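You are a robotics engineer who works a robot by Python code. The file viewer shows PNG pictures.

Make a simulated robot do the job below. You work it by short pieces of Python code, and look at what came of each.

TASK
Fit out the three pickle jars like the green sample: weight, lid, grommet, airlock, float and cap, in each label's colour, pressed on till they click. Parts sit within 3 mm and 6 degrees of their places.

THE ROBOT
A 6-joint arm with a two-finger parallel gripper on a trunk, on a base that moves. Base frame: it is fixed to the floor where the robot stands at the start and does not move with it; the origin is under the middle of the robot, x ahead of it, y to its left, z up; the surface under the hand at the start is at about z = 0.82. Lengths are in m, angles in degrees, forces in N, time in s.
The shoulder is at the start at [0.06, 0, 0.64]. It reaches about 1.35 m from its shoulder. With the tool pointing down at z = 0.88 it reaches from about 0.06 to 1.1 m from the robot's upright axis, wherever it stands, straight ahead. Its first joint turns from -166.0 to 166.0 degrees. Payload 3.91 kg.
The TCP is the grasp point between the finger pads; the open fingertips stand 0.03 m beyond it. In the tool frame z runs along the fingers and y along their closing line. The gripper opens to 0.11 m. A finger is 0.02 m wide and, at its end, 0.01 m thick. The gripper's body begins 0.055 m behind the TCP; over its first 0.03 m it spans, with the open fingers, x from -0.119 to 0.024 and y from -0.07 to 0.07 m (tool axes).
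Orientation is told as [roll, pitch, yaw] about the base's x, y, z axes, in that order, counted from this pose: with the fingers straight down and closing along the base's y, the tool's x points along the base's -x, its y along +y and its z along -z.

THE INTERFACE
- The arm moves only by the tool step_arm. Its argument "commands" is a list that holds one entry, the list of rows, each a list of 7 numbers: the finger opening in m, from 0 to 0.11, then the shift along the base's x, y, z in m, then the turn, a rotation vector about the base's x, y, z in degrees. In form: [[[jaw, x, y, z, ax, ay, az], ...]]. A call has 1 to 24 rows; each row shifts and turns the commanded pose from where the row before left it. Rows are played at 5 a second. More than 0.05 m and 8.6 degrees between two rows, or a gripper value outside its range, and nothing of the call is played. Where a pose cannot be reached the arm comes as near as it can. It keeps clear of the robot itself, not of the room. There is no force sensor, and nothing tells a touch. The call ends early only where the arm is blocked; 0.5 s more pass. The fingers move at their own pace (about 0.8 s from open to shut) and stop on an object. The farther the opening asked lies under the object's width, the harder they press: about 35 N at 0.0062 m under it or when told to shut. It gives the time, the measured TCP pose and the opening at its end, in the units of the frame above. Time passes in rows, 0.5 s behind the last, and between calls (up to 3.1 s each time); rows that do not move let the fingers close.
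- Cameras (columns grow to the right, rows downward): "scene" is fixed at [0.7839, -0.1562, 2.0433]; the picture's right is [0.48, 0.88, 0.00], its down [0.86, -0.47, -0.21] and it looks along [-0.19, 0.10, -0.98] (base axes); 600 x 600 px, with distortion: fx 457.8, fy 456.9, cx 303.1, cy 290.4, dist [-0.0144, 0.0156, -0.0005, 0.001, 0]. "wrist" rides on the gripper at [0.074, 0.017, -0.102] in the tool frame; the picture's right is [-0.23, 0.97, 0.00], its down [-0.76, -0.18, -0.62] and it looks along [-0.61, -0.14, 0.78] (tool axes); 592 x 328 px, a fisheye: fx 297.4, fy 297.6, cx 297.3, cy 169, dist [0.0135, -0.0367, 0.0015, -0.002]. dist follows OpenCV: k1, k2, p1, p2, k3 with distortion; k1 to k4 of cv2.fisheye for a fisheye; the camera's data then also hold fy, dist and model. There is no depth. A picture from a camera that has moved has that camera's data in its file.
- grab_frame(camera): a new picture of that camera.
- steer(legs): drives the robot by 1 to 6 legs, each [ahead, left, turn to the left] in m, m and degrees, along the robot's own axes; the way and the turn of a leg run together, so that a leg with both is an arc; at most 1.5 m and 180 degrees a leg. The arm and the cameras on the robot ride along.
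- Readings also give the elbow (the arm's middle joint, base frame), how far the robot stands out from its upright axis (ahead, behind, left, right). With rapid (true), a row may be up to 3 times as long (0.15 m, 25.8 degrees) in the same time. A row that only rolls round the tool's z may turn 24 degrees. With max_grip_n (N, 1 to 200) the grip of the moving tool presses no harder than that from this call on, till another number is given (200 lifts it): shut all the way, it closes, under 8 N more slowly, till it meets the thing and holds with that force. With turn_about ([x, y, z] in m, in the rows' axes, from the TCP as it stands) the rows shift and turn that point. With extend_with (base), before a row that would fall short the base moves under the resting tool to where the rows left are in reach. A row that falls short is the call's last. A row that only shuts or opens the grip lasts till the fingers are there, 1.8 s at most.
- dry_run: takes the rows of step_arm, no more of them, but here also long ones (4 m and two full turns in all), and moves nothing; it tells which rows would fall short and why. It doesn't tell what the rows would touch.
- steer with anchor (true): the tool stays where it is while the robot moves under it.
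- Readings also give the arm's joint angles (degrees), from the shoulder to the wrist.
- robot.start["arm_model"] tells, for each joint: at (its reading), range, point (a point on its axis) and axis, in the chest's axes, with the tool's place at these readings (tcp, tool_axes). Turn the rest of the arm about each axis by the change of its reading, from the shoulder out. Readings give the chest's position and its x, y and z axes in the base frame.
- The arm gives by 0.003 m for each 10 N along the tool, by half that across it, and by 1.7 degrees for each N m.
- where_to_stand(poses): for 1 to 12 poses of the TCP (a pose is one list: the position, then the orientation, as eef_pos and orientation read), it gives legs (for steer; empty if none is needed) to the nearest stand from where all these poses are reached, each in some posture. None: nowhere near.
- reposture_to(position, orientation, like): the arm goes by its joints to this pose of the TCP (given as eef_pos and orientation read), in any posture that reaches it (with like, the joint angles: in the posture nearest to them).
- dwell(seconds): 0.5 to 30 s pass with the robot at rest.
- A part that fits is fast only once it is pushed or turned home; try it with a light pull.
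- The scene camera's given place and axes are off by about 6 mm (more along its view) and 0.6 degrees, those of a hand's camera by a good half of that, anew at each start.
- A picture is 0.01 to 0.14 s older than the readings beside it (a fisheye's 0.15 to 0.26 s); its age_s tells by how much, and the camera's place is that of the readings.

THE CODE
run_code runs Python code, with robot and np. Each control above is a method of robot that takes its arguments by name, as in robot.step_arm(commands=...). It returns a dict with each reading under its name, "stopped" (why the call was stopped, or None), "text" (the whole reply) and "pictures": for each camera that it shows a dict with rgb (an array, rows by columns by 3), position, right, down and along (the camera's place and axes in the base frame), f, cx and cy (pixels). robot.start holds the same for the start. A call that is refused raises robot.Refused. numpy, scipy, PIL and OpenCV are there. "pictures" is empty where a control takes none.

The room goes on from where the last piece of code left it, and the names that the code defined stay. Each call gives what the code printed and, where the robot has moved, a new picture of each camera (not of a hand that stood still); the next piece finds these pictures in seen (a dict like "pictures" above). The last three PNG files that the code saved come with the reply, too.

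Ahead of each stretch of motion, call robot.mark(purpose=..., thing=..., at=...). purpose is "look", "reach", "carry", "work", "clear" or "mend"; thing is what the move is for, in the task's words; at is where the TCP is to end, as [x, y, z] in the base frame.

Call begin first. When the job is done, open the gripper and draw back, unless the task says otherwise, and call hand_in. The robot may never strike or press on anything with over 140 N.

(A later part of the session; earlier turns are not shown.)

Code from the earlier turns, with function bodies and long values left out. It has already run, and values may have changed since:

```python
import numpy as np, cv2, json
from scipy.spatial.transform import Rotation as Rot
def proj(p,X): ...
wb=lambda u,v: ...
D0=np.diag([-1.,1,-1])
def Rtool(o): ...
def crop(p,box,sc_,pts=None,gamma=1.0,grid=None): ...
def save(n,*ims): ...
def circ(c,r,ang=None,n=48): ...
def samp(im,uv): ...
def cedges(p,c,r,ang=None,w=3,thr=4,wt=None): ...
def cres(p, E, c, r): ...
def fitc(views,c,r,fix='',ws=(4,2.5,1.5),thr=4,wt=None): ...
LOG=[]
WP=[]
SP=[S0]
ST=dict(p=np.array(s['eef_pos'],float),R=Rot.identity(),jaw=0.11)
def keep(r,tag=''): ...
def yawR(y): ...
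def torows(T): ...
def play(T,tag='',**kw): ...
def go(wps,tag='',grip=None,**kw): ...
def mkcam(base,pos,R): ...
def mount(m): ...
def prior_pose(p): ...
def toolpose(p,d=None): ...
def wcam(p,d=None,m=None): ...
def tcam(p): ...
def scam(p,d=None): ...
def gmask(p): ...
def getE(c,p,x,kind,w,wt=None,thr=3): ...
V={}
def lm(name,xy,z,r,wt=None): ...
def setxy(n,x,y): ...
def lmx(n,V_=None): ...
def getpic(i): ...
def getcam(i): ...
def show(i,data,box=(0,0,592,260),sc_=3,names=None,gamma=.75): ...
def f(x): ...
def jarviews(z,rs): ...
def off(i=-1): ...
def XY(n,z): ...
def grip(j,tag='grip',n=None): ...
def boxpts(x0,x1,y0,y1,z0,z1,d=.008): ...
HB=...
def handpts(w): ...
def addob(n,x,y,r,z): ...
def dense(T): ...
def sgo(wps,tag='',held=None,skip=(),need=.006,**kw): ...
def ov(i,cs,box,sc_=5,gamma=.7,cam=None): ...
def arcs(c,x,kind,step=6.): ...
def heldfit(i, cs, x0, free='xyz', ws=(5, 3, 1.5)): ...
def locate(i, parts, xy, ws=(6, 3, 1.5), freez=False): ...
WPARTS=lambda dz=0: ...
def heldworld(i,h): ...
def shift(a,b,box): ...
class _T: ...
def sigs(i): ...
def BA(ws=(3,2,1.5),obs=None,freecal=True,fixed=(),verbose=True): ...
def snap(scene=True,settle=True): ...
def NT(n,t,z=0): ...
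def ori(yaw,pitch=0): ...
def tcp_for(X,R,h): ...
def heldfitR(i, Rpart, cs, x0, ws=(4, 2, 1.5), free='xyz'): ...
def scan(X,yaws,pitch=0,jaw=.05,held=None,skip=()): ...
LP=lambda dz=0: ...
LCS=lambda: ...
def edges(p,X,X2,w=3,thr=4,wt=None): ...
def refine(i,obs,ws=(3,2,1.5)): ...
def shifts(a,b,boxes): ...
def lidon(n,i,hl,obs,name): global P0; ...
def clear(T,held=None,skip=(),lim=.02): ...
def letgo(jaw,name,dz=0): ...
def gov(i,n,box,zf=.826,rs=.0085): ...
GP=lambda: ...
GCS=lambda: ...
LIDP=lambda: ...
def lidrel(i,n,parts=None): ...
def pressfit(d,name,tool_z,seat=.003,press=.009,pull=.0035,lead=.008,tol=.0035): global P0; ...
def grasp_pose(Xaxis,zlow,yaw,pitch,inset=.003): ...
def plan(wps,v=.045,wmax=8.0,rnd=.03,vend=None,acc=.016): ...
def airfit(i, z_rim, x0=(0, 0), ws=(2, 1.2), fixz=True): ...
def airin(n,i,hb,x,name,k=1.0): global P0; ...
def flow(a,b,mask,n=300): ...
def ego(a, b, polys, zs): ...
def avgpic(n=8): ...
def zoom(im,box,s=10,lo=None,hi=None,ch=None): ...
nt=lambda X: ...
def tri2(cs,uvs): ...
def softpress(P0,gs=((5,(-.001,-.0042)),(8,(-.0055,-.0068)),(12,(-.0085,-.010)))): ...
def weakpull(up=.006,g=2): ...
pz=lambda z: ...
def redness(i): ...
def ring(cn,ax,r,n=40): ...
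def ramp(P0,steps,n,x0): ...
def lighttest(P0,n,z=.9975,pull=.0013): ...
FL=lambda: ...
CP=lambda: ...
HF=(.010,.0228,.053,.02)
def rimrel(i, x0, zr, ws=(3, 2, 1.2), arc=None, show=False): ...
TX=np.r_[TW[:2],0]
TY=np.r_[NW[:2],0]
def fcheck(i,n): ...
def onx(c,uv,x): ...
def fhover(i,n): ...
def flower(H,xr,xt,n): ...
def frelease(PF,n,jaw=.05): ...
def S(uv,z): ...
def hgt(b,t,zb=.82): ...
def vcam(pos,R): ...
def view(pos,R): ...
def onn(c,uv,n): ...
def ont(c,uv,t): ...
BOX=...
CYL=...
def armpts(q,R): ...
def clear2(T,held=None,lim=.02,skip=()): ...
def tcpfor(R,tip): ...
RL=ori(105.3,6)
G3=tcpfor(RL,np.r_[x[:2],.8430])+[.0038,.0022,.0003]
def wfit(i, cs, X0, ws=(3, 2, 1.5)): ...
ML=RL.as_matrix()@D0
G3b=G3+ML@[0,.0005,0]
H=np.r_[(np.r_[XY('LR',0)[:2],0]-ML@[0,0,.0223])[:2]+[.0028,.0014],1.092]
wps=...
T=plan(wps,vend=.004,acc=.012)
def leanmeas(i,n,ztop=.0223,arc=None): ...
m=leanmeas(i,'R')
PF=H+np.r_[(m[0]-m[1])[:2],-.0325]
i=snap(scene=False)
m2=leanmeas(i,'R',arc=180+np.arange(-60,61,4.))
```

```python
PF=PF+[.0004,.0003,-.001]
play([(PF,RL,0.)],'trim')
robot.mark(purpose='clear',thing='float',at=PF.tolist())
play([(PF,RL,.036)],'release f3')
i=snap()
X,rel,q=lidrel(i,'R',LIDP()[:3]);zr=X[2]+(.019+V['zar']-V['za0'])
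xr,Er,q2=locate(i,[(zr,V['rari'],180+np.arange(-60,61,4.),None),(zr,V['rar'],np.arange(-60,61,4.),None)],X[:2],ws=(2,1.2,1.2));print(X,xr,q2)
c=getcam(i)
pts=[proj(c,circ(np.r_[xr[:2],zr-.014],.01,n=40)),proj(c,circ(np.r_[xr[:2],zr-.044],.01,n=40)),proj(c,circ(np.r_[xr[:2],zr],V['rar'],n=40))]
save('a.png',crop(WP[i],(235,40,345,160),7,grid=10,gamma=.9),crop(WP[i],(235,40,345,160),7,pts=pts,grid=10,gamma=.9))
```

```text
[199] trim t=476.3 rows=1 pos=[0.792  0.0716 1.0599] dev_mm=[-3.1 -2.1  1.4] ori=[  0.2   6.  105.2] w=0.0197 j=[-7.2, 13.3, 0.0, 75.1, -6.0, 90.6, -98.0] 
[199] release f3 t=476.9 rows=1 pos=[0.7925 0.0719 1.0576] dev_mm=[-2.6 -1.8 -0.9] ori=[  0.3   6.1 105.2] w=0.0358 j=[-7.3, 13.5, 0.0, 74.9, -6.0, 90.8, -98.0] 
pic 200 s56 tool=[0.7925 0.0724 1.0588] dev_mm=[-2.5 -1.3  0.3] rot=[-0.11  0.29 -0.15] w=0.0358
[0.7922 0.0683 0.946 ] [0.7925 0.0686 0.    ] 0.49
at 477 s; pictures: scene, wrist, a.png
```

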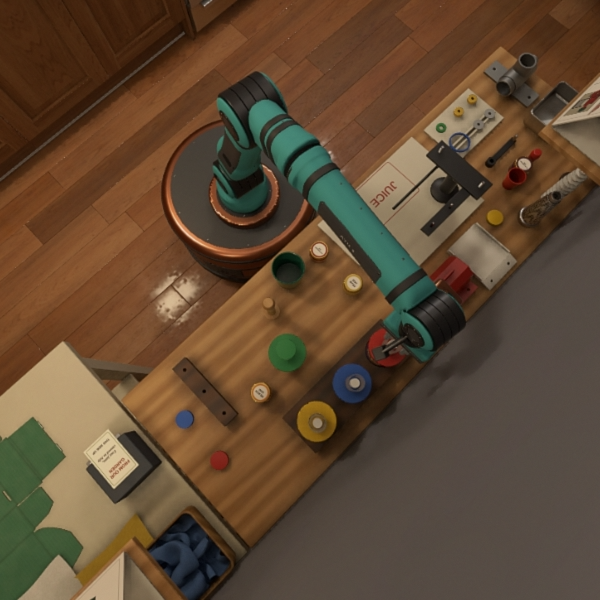

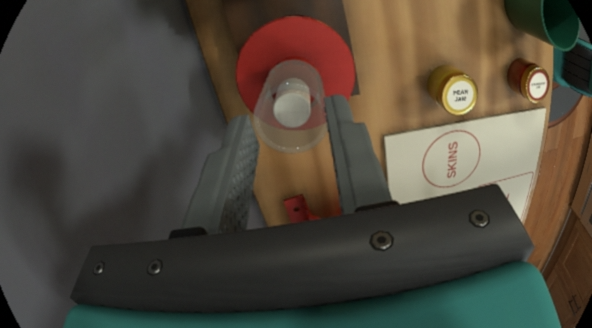

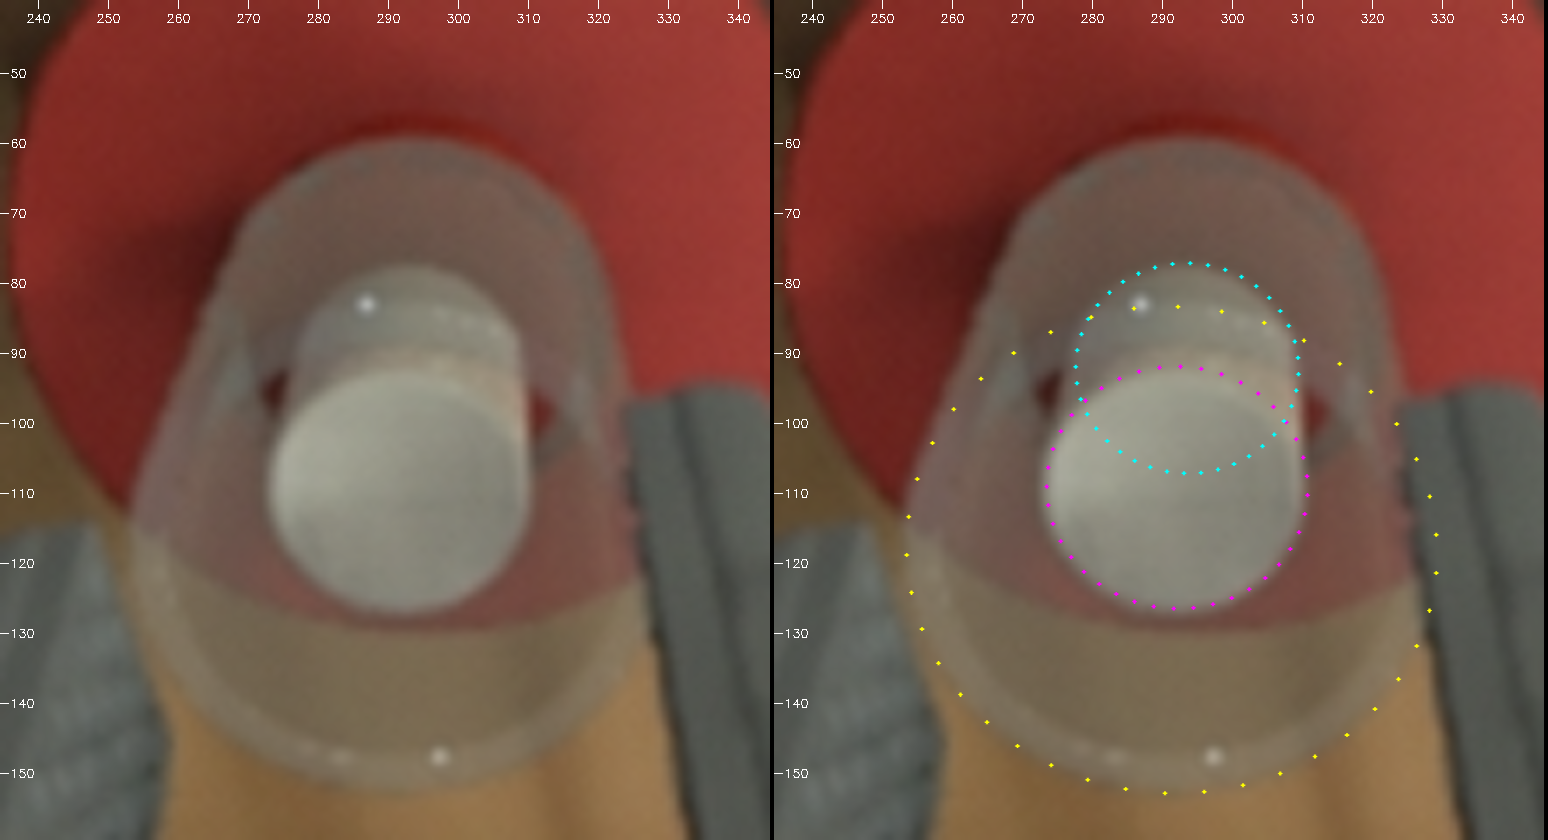

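```python
def handov(si,wi,box,s=8):
    c=getcam('s%d'%si);t,R=toolpose(WP[wi]);pts=[]
    def edges(lo,hi):
        P=[]
        for ax in range(3):
            o=[k for k in range(3) if k!=ax]
            for a in(lo[o[0]],hi[o[0]]):
                for b in(lo[o[1]],hi[o[1]]):
                    for v in np.linspace(lo[ax],hi[ax],14):
                        p_=np.zeros(3);p_[ax]=v;p_[o[0]]=a;p_[o[1]]=b;P.append(p_)
        return np.array(P)
    for k in('body','bracket','cam'):pts.append(proj(c,t+edges(HB[k].min(0),HB[k].max(0))@R.T))
    A=armpts(t,Rot.from_matrix(R@D0));pts.append(proj(c,A['housing']))
    return crop(SP[si],box,s,gamma=.7),crop(SP[si],box,s,pts=pts,gamma=.7)
save('a.png',*handov(52,194,(350,20,490,150),5.5))
save('b.png',*handov(54,196,(465,85,565,185),7.5))
save('c.png',*handov(43,168,(110,330,220,430),7))
```

```text
at 477 s; pictures: a.png, b.png, c.png
```

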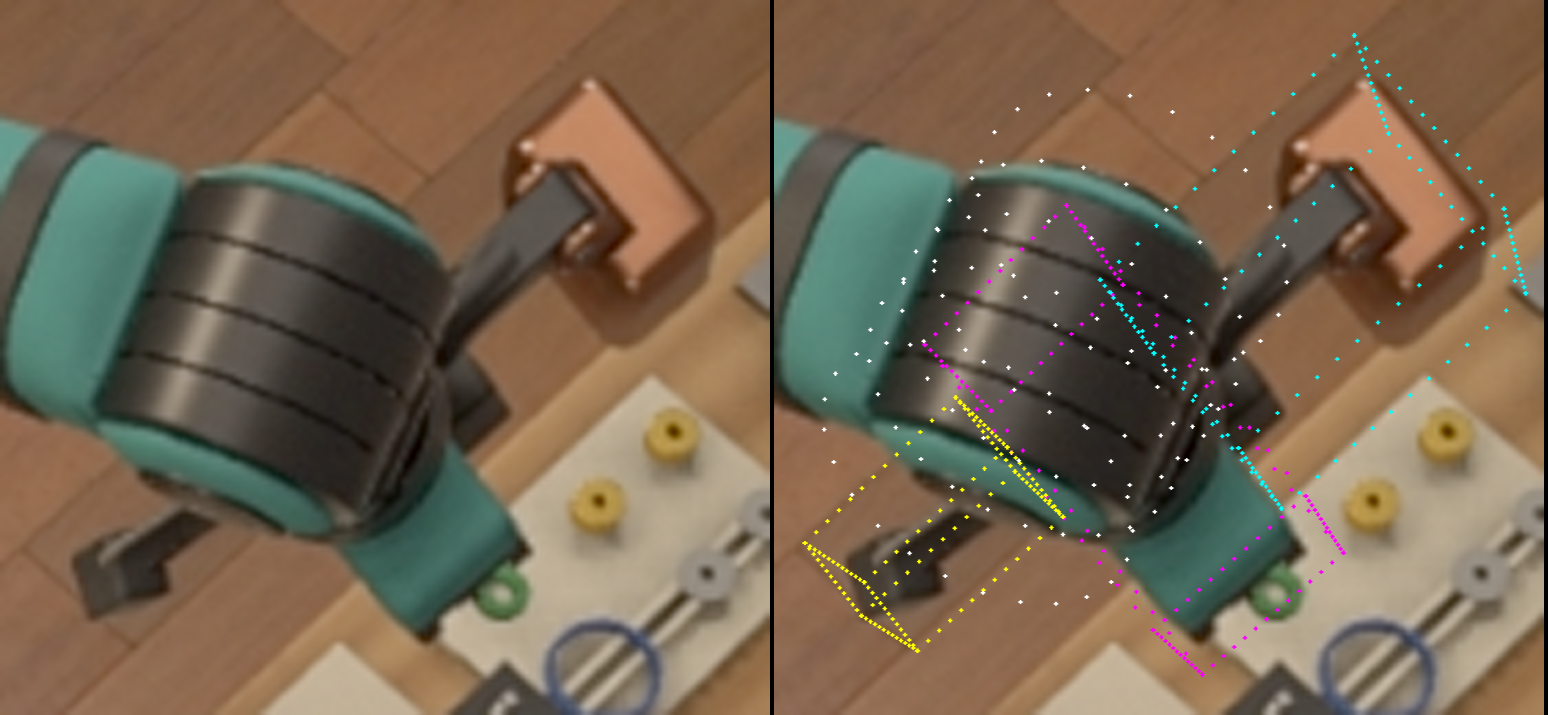

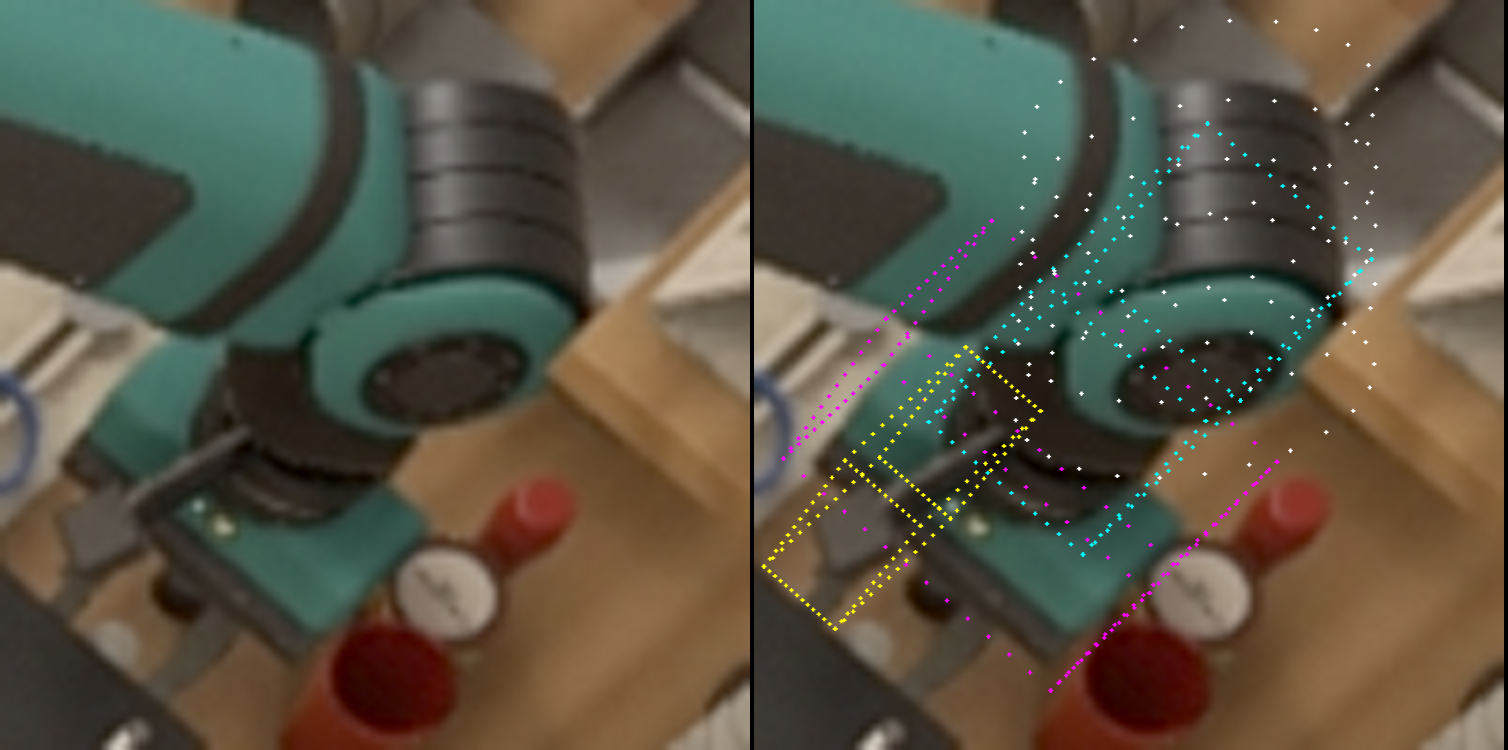

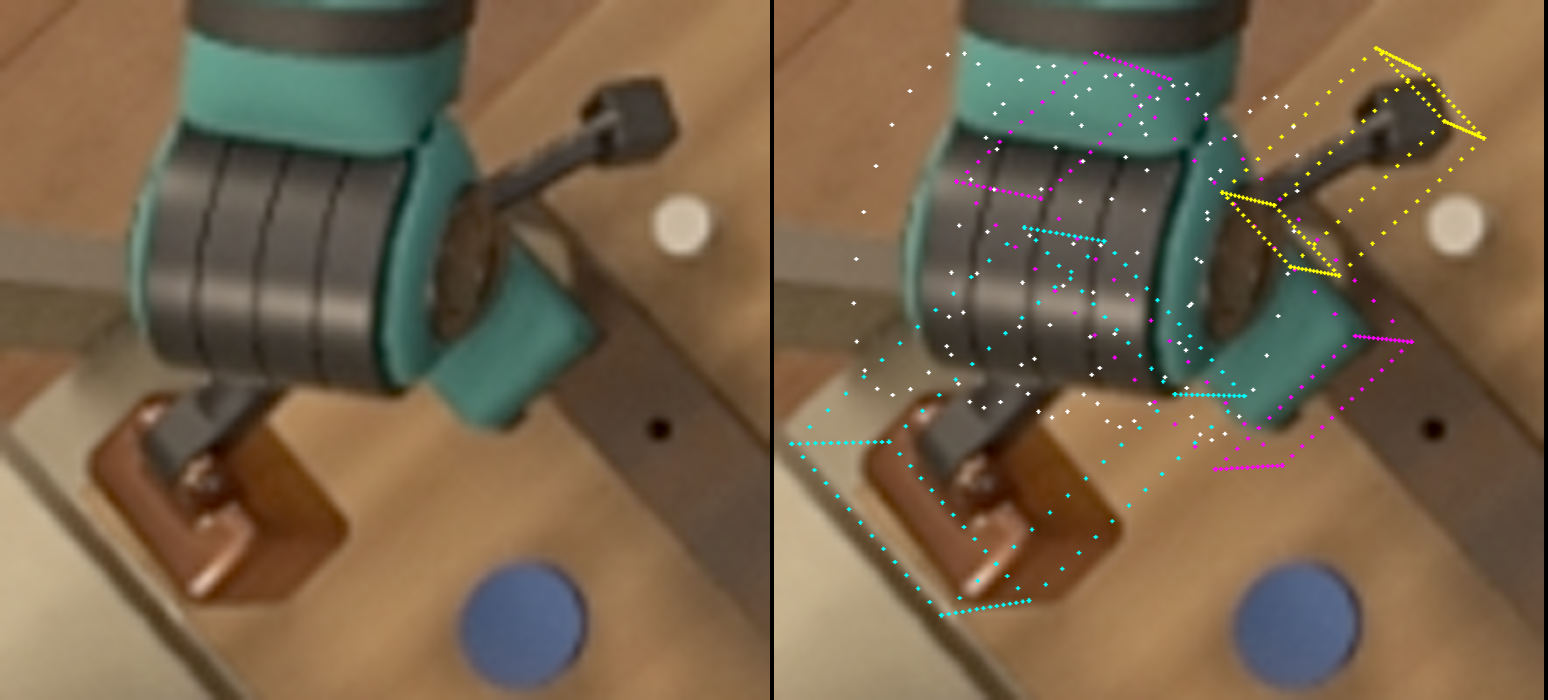

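```python
CYL['sieve']=(.8175,.425,.022,.975);BOX['mtray']=(.72,.885,.19,.308,.82,.843)
for y in(105,110,115,120,125):
    for d in(0,.003,.006):
        print(y,d,clear2([(NT(.7505+d,.3557,z),ori(y),.06) for z in(.8513,.87,.89)],lim=.016))
```

```text
105 0 {('body', 'plate'): (0.0014, 1), ('body', 'pinB'): (0.0156, 0), ('bracket', 'sieve'): (0.0087, 2), ('bracket', 'auger'): (0.0106, 0), ('fingers', 'plate'): (0.0134, 2)}
105 0.003 {('body', 'plate'): (0.0044, 1), ('bracket', 'sieve'): (0.0057, 2), ('bracket', 'auger'): (0.0078, 2)}
105 0.006 {('body', 'plate'): (0.0074, 1), ('bracket', 'sieve'): (0.0027, 0), ('bracket', 'auger'): (0.005, 2)}
110 0 {('body', 'plate'): (0.0022, 0), ('body', 'sieve'): (0.0132, 2), ('bracket', 'sieve'): (0.0145, 2), ('fingers', 'plate'): (0.0141, 2)}
110 0.003 {('body', 'plate'): (0.0052, 0), ('body', 'sieve'): (0.0126, 0), ('bracket', 'sieve'): (0.0115, 2)}
110 0.006 {('body', 'plate'): (0.0082, 0), ('body', 'sieve'): (0.0124, 2), ('bracket', 'sieve'): (0.0085, 2), ('bracket', 'auger'): (0.0142, 0)}
115 0 {('body', 'plate'): (0.0022, 0), ('body', 'sieve'): (0.0093, 2), ('fingers', 'plate'): (0.0144, 2)}
115 0.003 {('body', 'plate'): (0.0052, 0), ('body', 'sieve'): (0.0083, 0)}
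115 0.006 {('body', 'plate'): (0.0082, 0), ('body', 'sieve'): (0.0077, 2), ('bracket', 'sieve'): (0.0139, 2)}
120 0 {('body', 'plate'): (0.0024, 0), ('body', 'sieve'): (0.0066, 2), ('fingers', 'plate'): (0.0143, 2)}
120 0.003 {('body', 'plate'): (0.0048, 0), ('body', 'sieve'): (0.0052, 2)}
120 0.006 {('body', 'plate'): (0.0077, 1), ('body', 'sieve'): (0.004, 0)}
125 0 {('body', 'plate'): (0.0023, 0), ('body', 'sieve'): (0.0055, 0), ('fingers', 'plate'): (0.0132, 2)}
125 0.003 {('body', 'plate'): (0.0045, 1), ('body', 'sieve'): (0.0036, 2)}
125 0.006 {('body', 'plate'): (0.0068, 0), ('body', 'sieve'): (0.0018, 0)}
at 477 s; pictures: none, as the robot has not moved
```

```python
RC=ori(111)
OFFL=np.array([.003,.002,.0004])
GC=NT(.7505+.0035,.3557,.8515)
p=ST['p'].copy()
wps=[(p+[0,0,.025]+.02*TX,RL,.045),(NT(.775,.10,1.03),ori(109,2),.06),(NT(.760,.235,.935)+OFFL,RC,.06),(NT(.7555,.30,.89)+OFFL,RC,.06),(GC+OFFL+[0,0,.034],RC,.06),(GC+OFFL,RC,.06)]
T=plan(wps,vend=.004,v=.04,rnd=.025)
D=[(q-OFFL*(k>10),R,j) for k,(q,R,j) in enumerate(dense(T))]
print(len(T),clear2(D,None,.022),clear(dense(T),None,()))
r=robot.dry_run(commands=[torows(T[:24])]);print(r['text'][:200])
print(np.array([np.r_[nt(q)[0]] for q,R,j in T]))
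```

```text
18 {('fingers', 'guard'): (0.0073, 22), ('body', 'plate'): (0.0035, 28), ('fingers', 'plate'): (0.0167, 29), ('body', 'pinB'): (0.0182, 27), ('bracket', 'sieve'): (0.0121, 35), ('fingers', 'mtray'): (0.0163, 28), ('body', 'sieve'): (0.0116, 33), ('bracket', 'auger'): (0.0187, 35)} {('fingers', 'aRj'): (0.0041, 0)}
every row is in reach
[[ 0.7864 -0.1292  1.0704]
 [ 0.7855 -0.1022  1.0795]
 [ 0.7836 -0.0652  1.0704]
 [ 0.7817 -0.0283  1.0614]
 [ 0.7797  0.0086  1.0524]
 [ 0.7778  0.0456  1.0433]
 [ 0.7759  0.0825  1.0341]
 [ 0.7736  0.1168  1.0182]
 [ 0.7709  0.1481  0.9966]
 [ 0.7683  0.1793  0.9749]
 [ 0.7656  0.2105  0.9532]
 [ 0.7631  0.2417  0.9316]
 [ 0.7609  0.2729  0.9099]
 [ 0.7589  0.3063  0.8921]
 [ 0.7578  0.3416  0.887 ]
 [ 0.7574  0.3568  0.8702]
 [ 0.7574  0.3568  0.8557]
 [ 0.7574  0.3568  0.8519]]
at 477 s; pictures: scene, wrist
```

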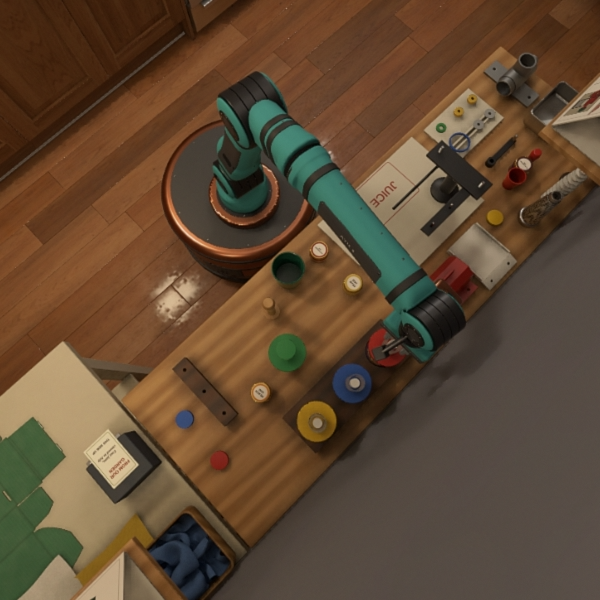

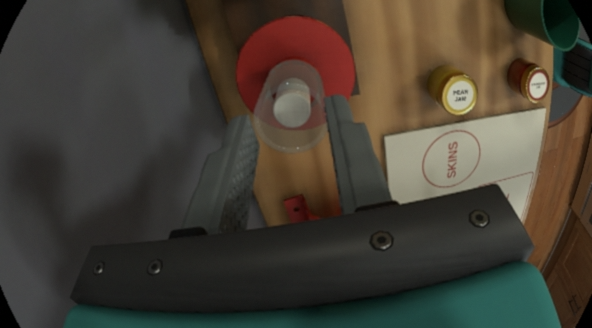

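```python
E1=NT(.762,.225,.945)+OFFL
wps=[(p+[0,0,.025]+.02*TX,RL,.045),(NT(.775,.10,1.03),ori(109,2),.06),(E1,RC,.06)]
T=plan(wps,vend=.008,rnd=.03)
print(len(T),clear2(dense(T),None,.022),clear(dense(T),None,()))
robot.mark(purpose='reach',thing='yellow cap',at=(GC+OFFL).tolist())
play(T,'reach cY')
i=snap();c=getcam(i)
def seg(a,b,n=25):return np.linspace(a,b,n)
pl=np.vstack([seg(NT(.6853,.287,.955),NT(.6853,.3435,.955)),seg(NT(.6853,.3435,.955),NT(.60,.3435,.955)),seg(NT(.6853,.287,.955),NT(.60,.287,.955))])
pts=[proj(c,pl),np.vstack([proj(c,circ(NT(.8175,.425,z),r_,n=30)) for z,r_ in((.825,.03),(.90,.021),(.94,.018))]),proj(c,circ(NT(.7505,.3557,.831),.022,n=30))]
save('a.png',crop(WP[i],(0,0,592,328),2.5,pts=pts,grid=20,gamma=.75))
xc,Ec,q=locate(i,CP(),NT(.7505,.3557,0)[:2],ws=(4,2,1.5));print('cY',xc,nt(xc),q,len(Ec[0]))
```

```text
12 {('fingers', 'guard'): (0.0107, 23)} {('fingers', 'aRj'): (0.0043, 0)}
[200] reach cY t=481.1 rows=12 pos=[0.6745 0.4184 0.9442] dev_mm=[-4.1 -1.7 -1.2] ori=[  0.    0.2 110.9] w=0.0596 j=[-34.3, 14.5, 0.0, 85.4, -0.2, 80.0, -76.5] 
pic 201 s57 tool=[0.6753 0.4197 0.945 ] dev_mm=[-3.3 -0.4 -0.4] rot=[-0.28 -0.02 -0.16] w=0.0596
cY [0.6309 0.5418 0.    ] [[0.7515 0.3561 0.    ]] 0.13 60
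at 482 s; pictures: scene, wrist, a.png
```

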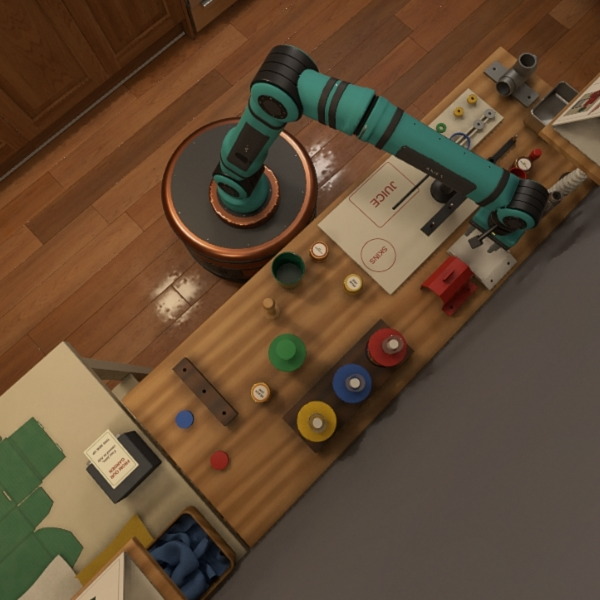

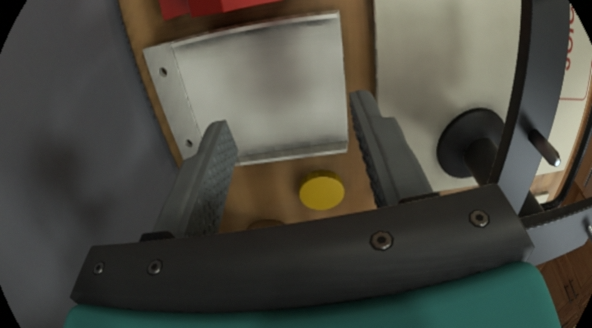

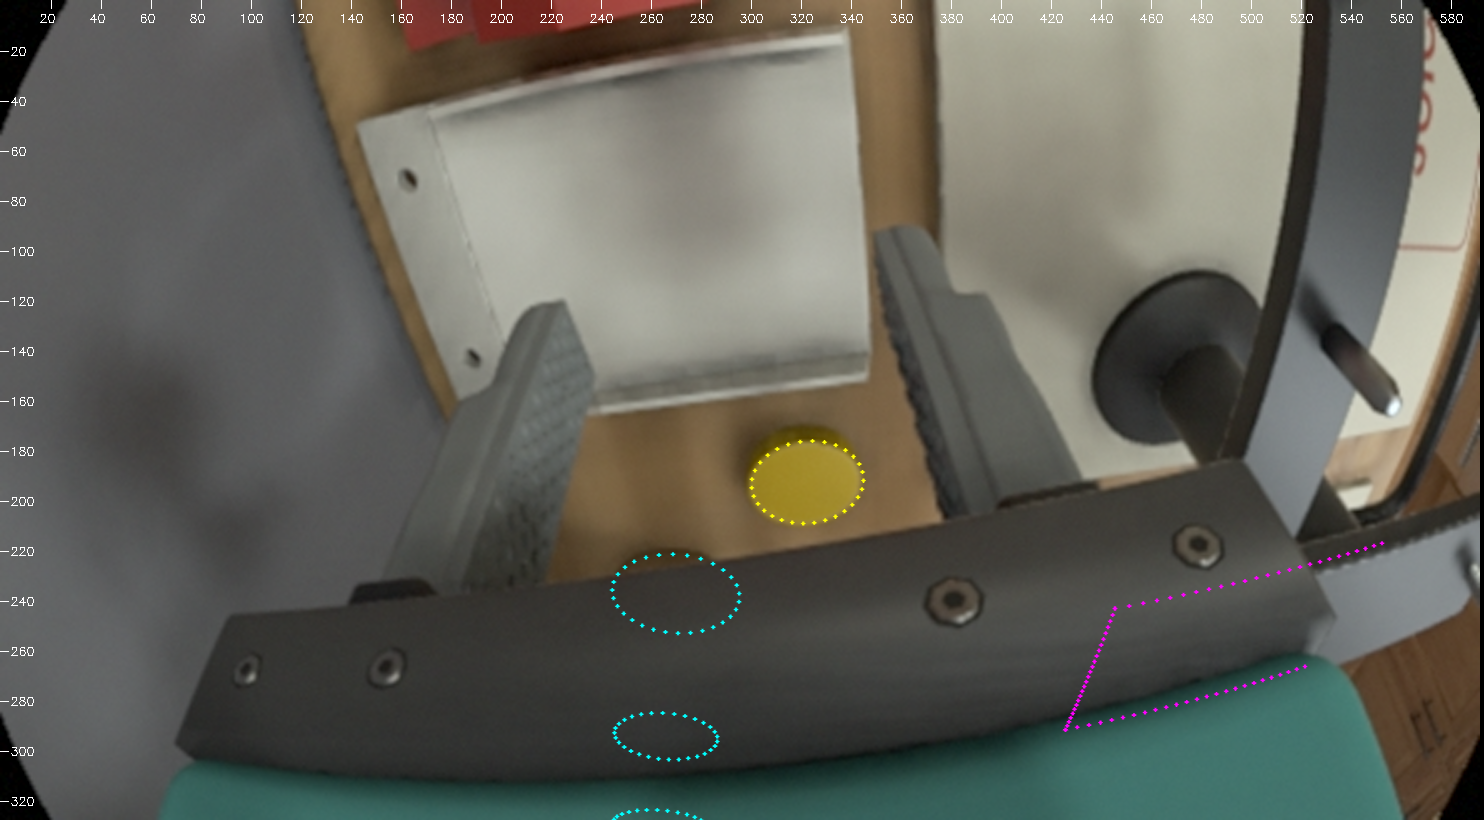

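```python
OFFL=np.array([.0035,.0012,.0005])
GC=NT(.7512+.003,.356,.8518)
wps=[(NT(.7590,.30,.89)+OFFL,RC,.06),(GC+OFFL+[0,0,.034]+.0015*TY,RC,.06),(GC+OFFL,RC,.06)]
T=plan(wps,vend=.003,v=.028,rnd=.025,acc=.012)
print(len(T),clear2([(q-OFFL,R,j) for q,R,j in dense(T)],None,.022))
play(T,'down cY')
i=snap()
def capfit(i,x0=(0,0,.0205),free='xy',ws=(5,3,1.5)):
    x,Es,q=heldfit(i,[(0,V['rc'],'all',None)],x0,free=free,ws=ws);return x,Es,round(float(q),2)
x,Es,q=capfit(i,(0,.003,.0208));print(x,q,len(Es[0]));print(capfit(i,x,'xyz',(2,1.5))[::2])
save('a.png',crop(WP[i],(200,50,400,200),6,pts=Es,grid=10,gamma=.75))
```

```text
9 {('fingers', 'guard'): (0.0098, 0), ('body', 'plate'): (0.0061, 17), ('bracket', 'sieve'): (0.0109, 11), ('body', 'pinB'): (0.0213, 7), ('fingers', 'plate'): (0.019, 10), ('fingers', 'mtray'): (0.0154, 9), ('body', 'sieve'): (0.0112, 13), ('bracket', 'auger'): (0.0178, 13)}
[201] down cY t=483.8 rows=9 pos=[0.6343 0.5432 0.8519] dev_mm=[-2.7 -0.4 -0.4] ori=[  0.    0.2 110.9] w=0.0596 j=[-43.5, 20.3, 0.0, 87.0, -0.2, 72.6, -67.3] 
pic 202 s58 tool=[0.6336 0.5433 0.8524] dev_mm=[-3.4 -0.3  0.1] rot=[-0.21 -0.02 -0.11] w=0.0596
[0.     0.0027 0.0208] 0.25 60
(array([0.0004, 0.0028, 0.02  ]), 0.14)
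at 484 s; pictures: scene, wrist, a.png
```

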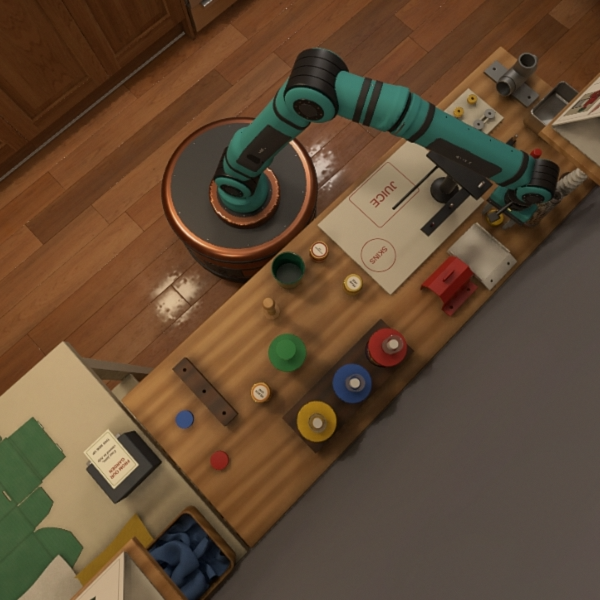

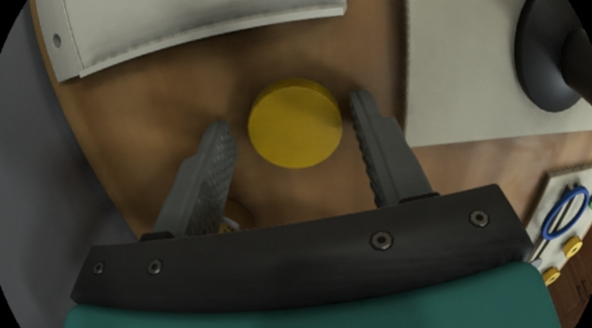

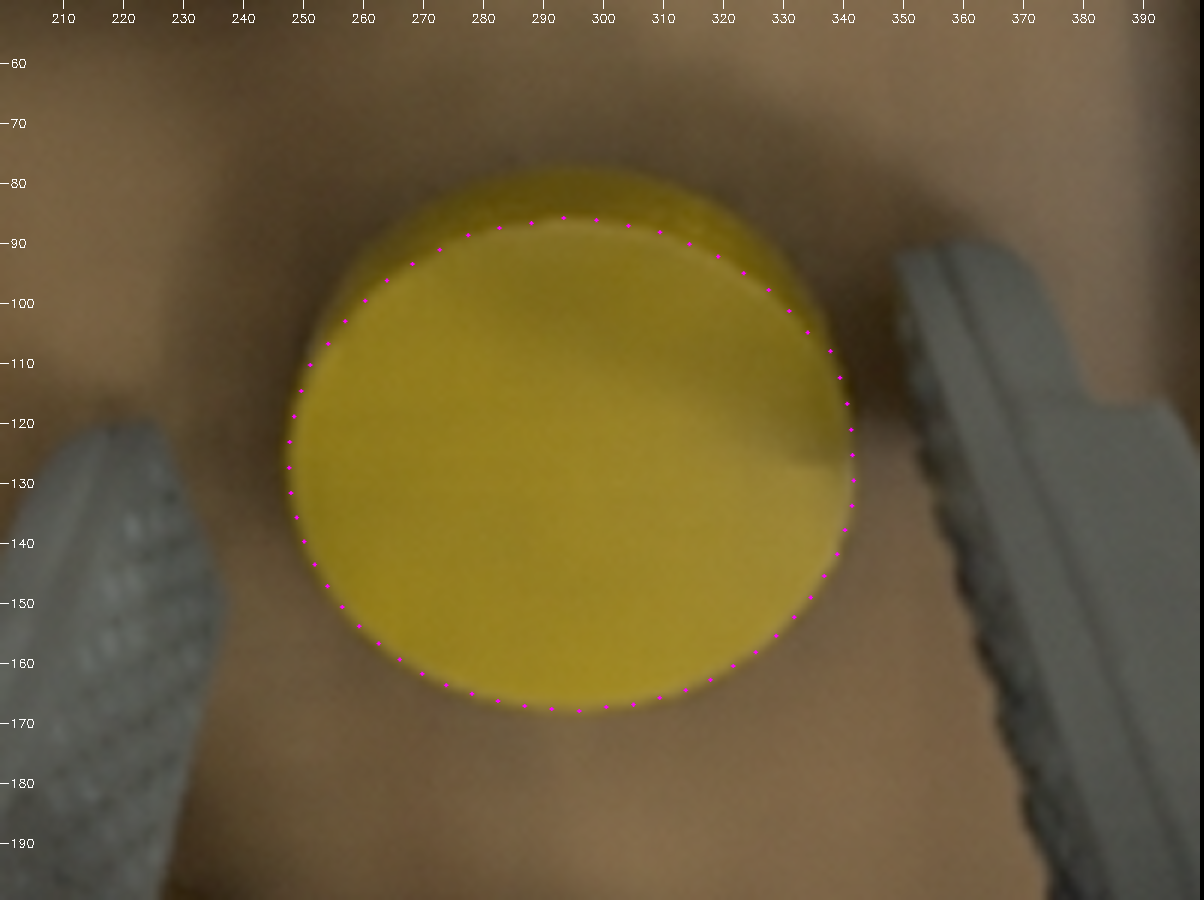

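```python
g=ST['p'].copy()
play([(g,RC,.051),(g,RC,0.)],'grip cY',max_grip_n=8)
i0=snap(scene=False);x0,Es,q=capfit(i0);print(x0,q)
HC=(.022,.0205,.0318,.044)
R5=ori(105.3)
H=np.array([.8600+.0026,-.1640+.0016,1.081])
wps=[(GC+OFFL+[0,0,.036]+.0015*TY,RC,0),(NT(.7590,.30,.892)+OFFL,RC,0),(NT(.762,.225,.95)+OFFL,RC,0),(NT(.775,.03,1.09),ori(107),0),(H+[0,0,.025]+.05*TX,R5,0),(H,R5,0)]
T=plan(wps,vend=.004,v=.045,rnd=.025,acc=.008)
print(len(T),clear2([(q-OFFL,R,j) for q,R,j in dense(T)],HC,.018),clear(dense(T),HC,()),LOG[-1]['w'])
```

```text
[202] grip cY t=485.9 rows=2 pos=[0.6345 0.5429 0.8518] dev_mm=[-2.5 -0.7 -0.5] ori=[  0.1   0.2 110.9] w=0.044 j=[-43.5, 20.4, 0.0, 86.9, -0.1, 72.7, -67.4] 
pic 203 s58 tool=[0.6337 0.5431 0.8524] dev_mm=[-3.3 -0.5  0.1] rot=[-0.24  0.08 -0.11] w=0.044
[-0.0004  0.0002  0.0205] 0.27
25 {('body', 'plate'): (0.0063, 0), ('body', 'sieve'): (0.0113, 1), ('bracket', 'sieve'): (0.0109, 3), ('bracket', 'auger'): (0.0175, 3), ('held', 'mtray'): (0.0164, 6), ('fingers', 'guard'): (0.0157, 11), ('held', 'guard'): (0.0069, 11)} {('held', 'aYj'): (0.0192, 49), ('hand', 'shelfL'): (0.0191, 9)} 0.044
at 486 s; pictures: scene, wrist
```

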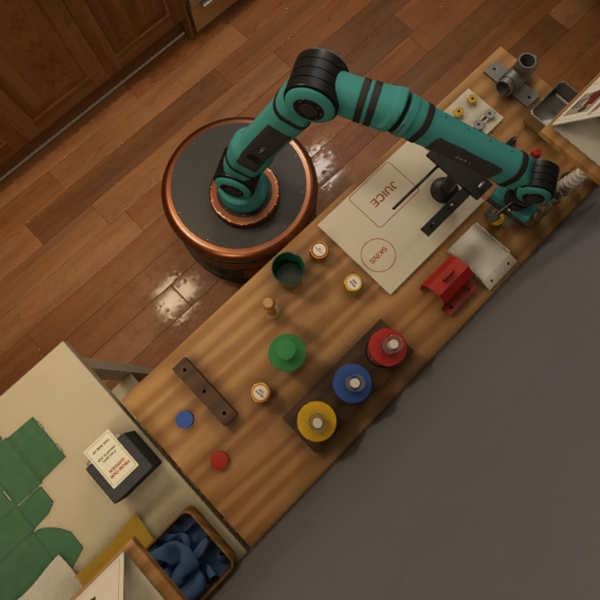

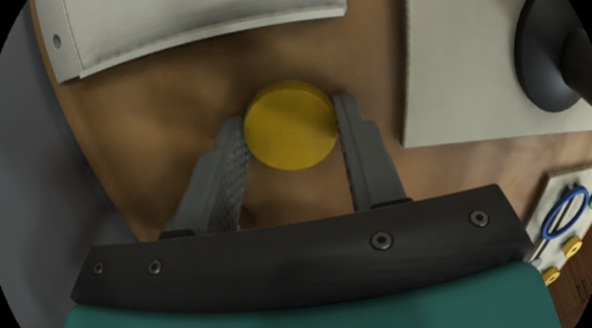

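```python
T=plan(wps,vend=.004,v=.048,rnd=.025,acc=.008)
print(len(T))
robot.mark(purpose='carry',thing='yellow cap',at=H.tolist())
play(T,'carry cY')
i=snap()
DR=.019+V['zar']-V['za0']
def caphover(i,n,show=True,arc=None):
    X,rel,q=lidrel(i,n,LIDP()[:3]);zr=rel[2]-DR
    arc=180+np.arange(-50,51,4.) if arc is None else arc
    try:xr,Er,q2=rimrel(i,rel,zr,ws=(2,1.2,1.2),arc=arc)
    except Exception:xr,Er,q2=None,[],None
    xb,Eb,q3=heldfit(i,[(0,V['ra'],180+np.arange(-70,71,5.),None)],(rel[0],rel[1],zr+V['zar']-V['za1']),free='xy',ws=(2,1.2))
    xc,Ec,q4=capfit(i,ws=(3,2,1.5))
    xl,El,q5=heldfit(i,[(0,V['rc'],180+np.arange(-55,56,5.),None)],xc+[0,0,.011],free='xy',ws=(2,1.2))
    print('lid',X,rel,q,'| base',xb,round(q3,2),'| rim',xr,q2,'| cap',xc,q4,'| skirt',xl,round(q5,2),'load',round((rel[2]-ST['p'][2]+.9464)/.0003,1))
    if show:save('a.png',crop(WP[i],(225,25,355,180),7,pts=[E for E in Er+Eb+Ec+El if len(E)],grid=10,gamma=.9))
    return rel,xb,xr,xc
m=caphover(i,'Y')
```

```text
25
[203] carry cY t=492.4 rows=24 pos=[ 0.8584 -0.1604  1.083 ] dev_mm=[-3.3 -1.3  0.3] ori=[ -0.1  -0.1 105.4] w=0.044 j=[11.4, 22.9, 0.0, 58.7, 0.1, 98.0, -116.8] 
[203] carry cY t=493.0 rows=1 pos=[ 0.8604 -0.1644  1.0813] dev_mm=[-2.2 -2.   0.3] ori=[ -0.1  -0.1 105.4] w=0.044 j=[11.6, 23.1, 0.0, 58.6, 0.1, 98.0, -117.0] 
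pic 204 s59 tool=[ 0.8602 -0.164   1.0815] dev_mm=[-2.4 -1.6  0.5] rot=[ 0.07 -0.04  0.08] w=0.044
lid [ 0.8594 -0.1644  0.9463] [0.0003 0.001  0.1352] 0.14 | base [0.0003 0.0011 0.1085] 0.08 | rim [0.0001 0.0016 0.053 ] 0.18 | cap [-0.0005  0.0003  0.0205] 0.26 | skirt [-0.0005  0.0001  0.0315] 0.09 load 1.9
at 494 s; pictures: scene, wrist, a.png
```

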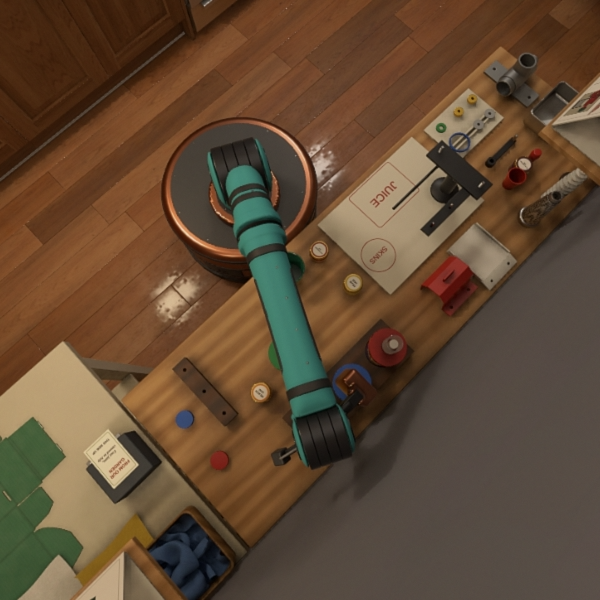

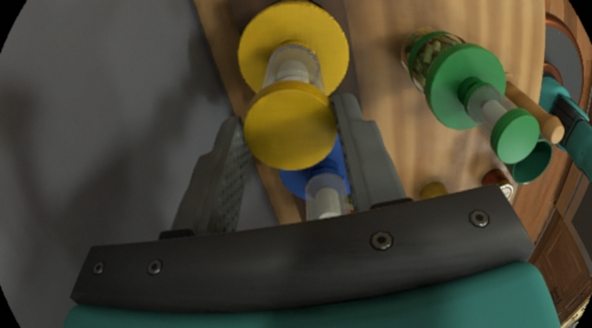

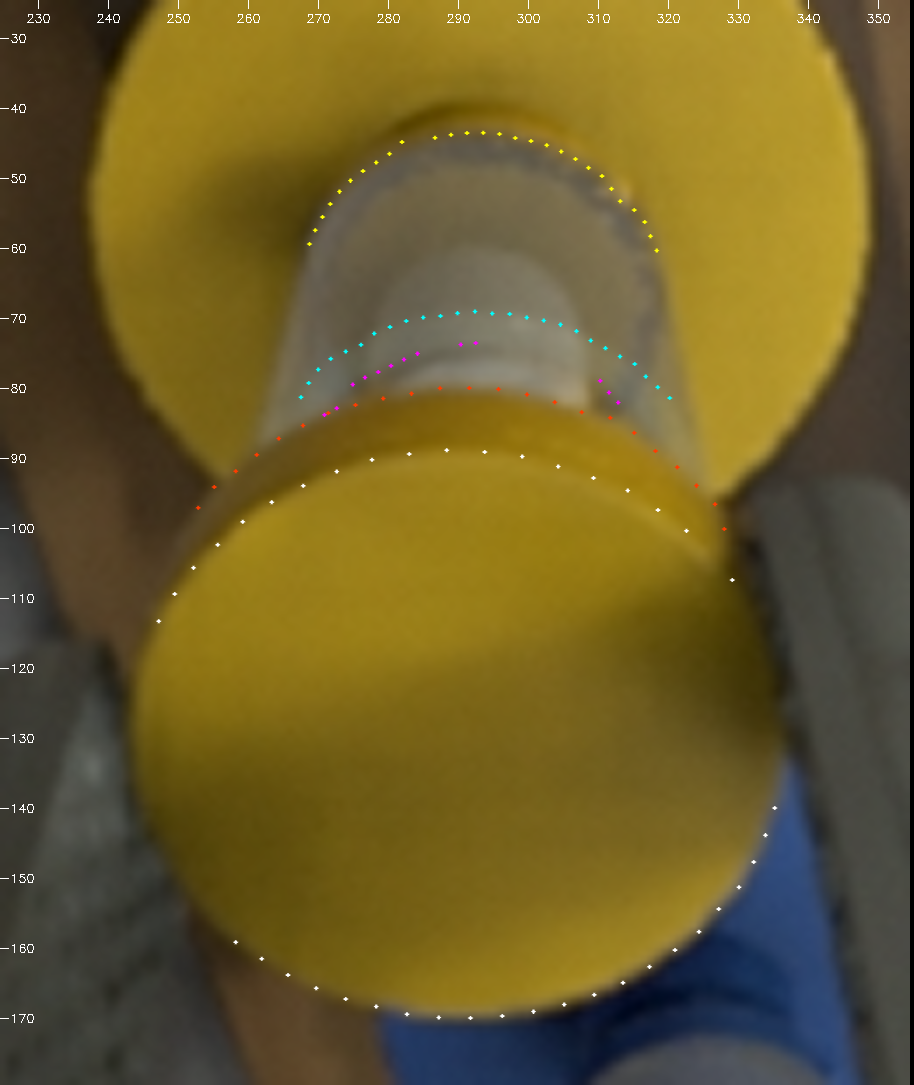

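```python
M5=R5.as_matrix()@D0
PC=np.r_[H[:2],1.0595]+M5@[.0006,.0014,0]
robot.mark(purpose='carry',thing='yellow cap',at=(PC+[0,0,-.0077]).tolist())
play([(PC+[0,0,dz],R5,0.) for dz in(.017,.010,.005,.002)],'lower cY')
i=snap(scene=False)
m=caphover(i,'Y')
```

```text
[204] lower cY t=494.7 rows=4 pos=[ 0.859  -0.1654  1.0626] dev_mm=[-2.4 -2.1  1.1] ori=[ -0.1  -0.1 105.4] w=0.044 j=[11.7, 22.6, 0.0, 61.5, 0.1, 95.6, -117.1] 
pic 205 s59 tool=[ 0.8588 -0.1656  1.0619] dev_mm=[-2.6 -2.3  0.4] rot=[ 0.1  -0.04  0.12] w=0.044
lid [ 0.8587 -0.1645  0.9464] [-0.0009 -0.      0.1155] 0.14 | base [-0.001   0.0002  0.0888] 0.07 | rim [-0.0009  0.001   0.0333] 0.31 | cap [-0.0005  0.0003  0.0205] 0.34 | skirt [-0.0005  0.0002  0.0315] 0.2 load 1.3
at 495 s; pictures: scene, wrist, a.png
```

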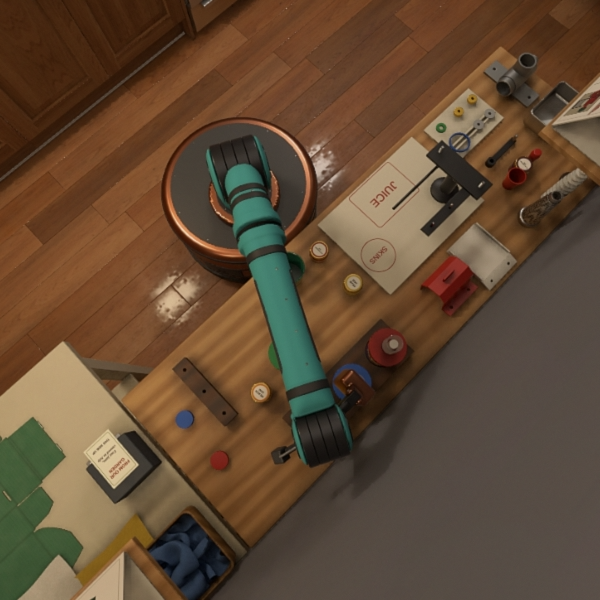

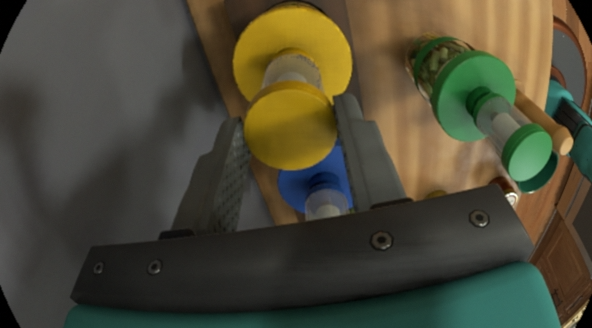

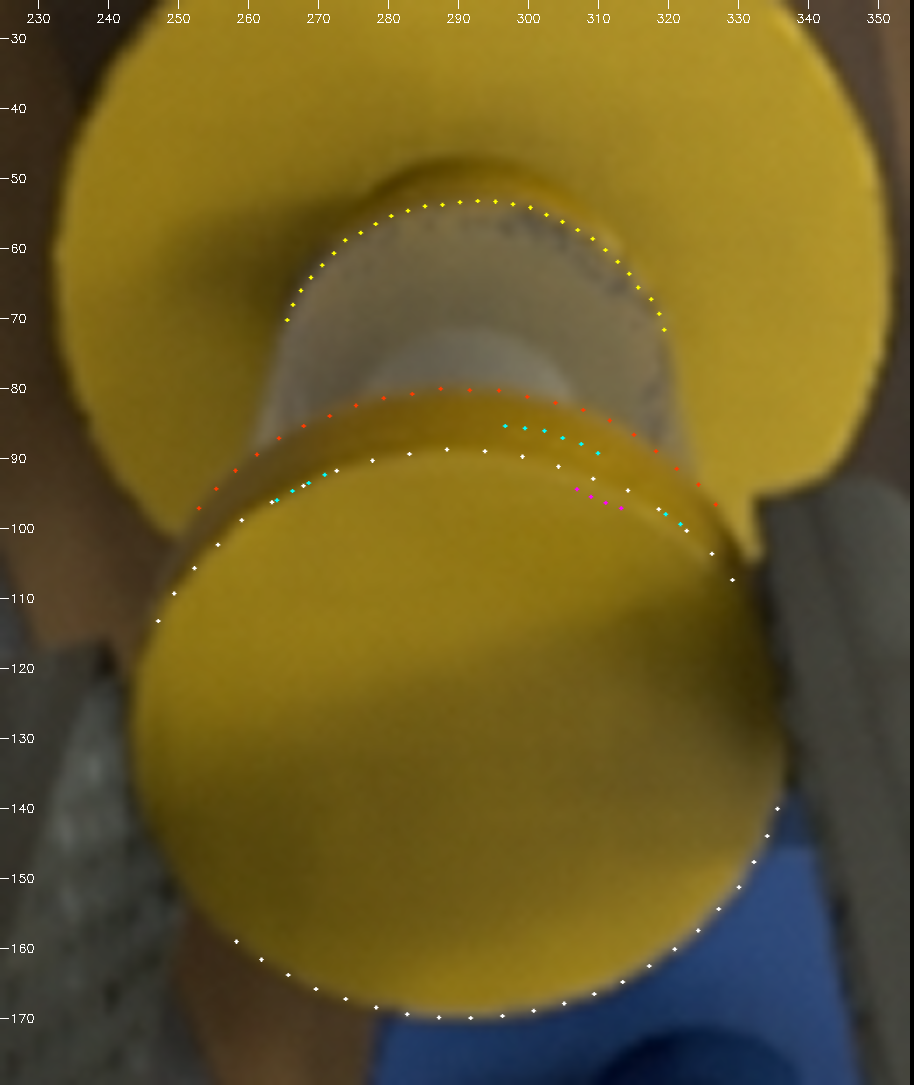

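```python
PC=PC+M5@[-.0005,.0003,0]
play([(PC+[0,0,dz],R5,0.) for dz in(.0012,-.001,-.003,-.005)],'enter cY',max_grip_n=4)
i=snap(scene=False)
BXC={'lidL':(228,40,250,90),'lidR':(335,35,358,85),'base':(270,44,315,64),'capF':(265,158,315,176)}
def capstate(i,n,show=True):
    X,rel,q=lidrel(i,n,LIDP()[:3]);zr=rel[2]-DR
    xb,Eb,q3=heldfit(i,[(0,V['ra'],180+np.arange(-70,71,5.),None)],(rel[0],rel[1],zr+V['zar']-V['za1']),free='xy',ws=(2,1.2))
    xc,Ec,q4=capfit(i,ws=(4,3,2,1.5));x3=capfit(i,xc,'xyz',(2,1.5))[0]
    print('   lid',rel,q,'| base',xb,'| cap',xc,q4,x3,'| load',round((rel[2]-ST['p'][2]+.9460)/.0003,1),'| top over rim',round(zr-x3[2],4))
    if show:save('a.png',crop(WP[i],(225,25,355,180),7,pts=Eb+Ec,grid=10,gamma=.9))
    return rel,xc
capstate(i,'Y');shifts(205,i,BXC)
```

```text
[205] enter cY t=496.4 rows=4 pos=[ 0.859  -0.1647  1.0547] dev_mm=[-2.  -1.8  0.2] ori=[  0.   -0.2 105.4] w=0.044 j=[11.7, 22.4, 0.0, 62.6, 0.2, 94.8, -117.1] 
pic 206 s59 tool=[ 0.8583 -0.1641  1.0549] dev_mm=[-2.7 -1.2  0.4] rot=[0.16 0.03 0.08] w=0.044
   lid [ 0.0002 -0.0006  0.1079] 0.14 | base [ 0.0002 -0.0003  0.0813] | cap [-0.0005  0.0003  0.0205] 0.28 [-0.0001  0.0003  0.0197] | load -1.9 | top over rim 0.006
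205 206 [('lidL', array([-3.26,  2.  ])), ('lidR', array([0.72, 1.7 ])), ('base', array([-1.32,  1.6 ])), ('capF', array([ 0.15, -0.01]))]
at 497 s; pictures: scene, wrist, a.png
```

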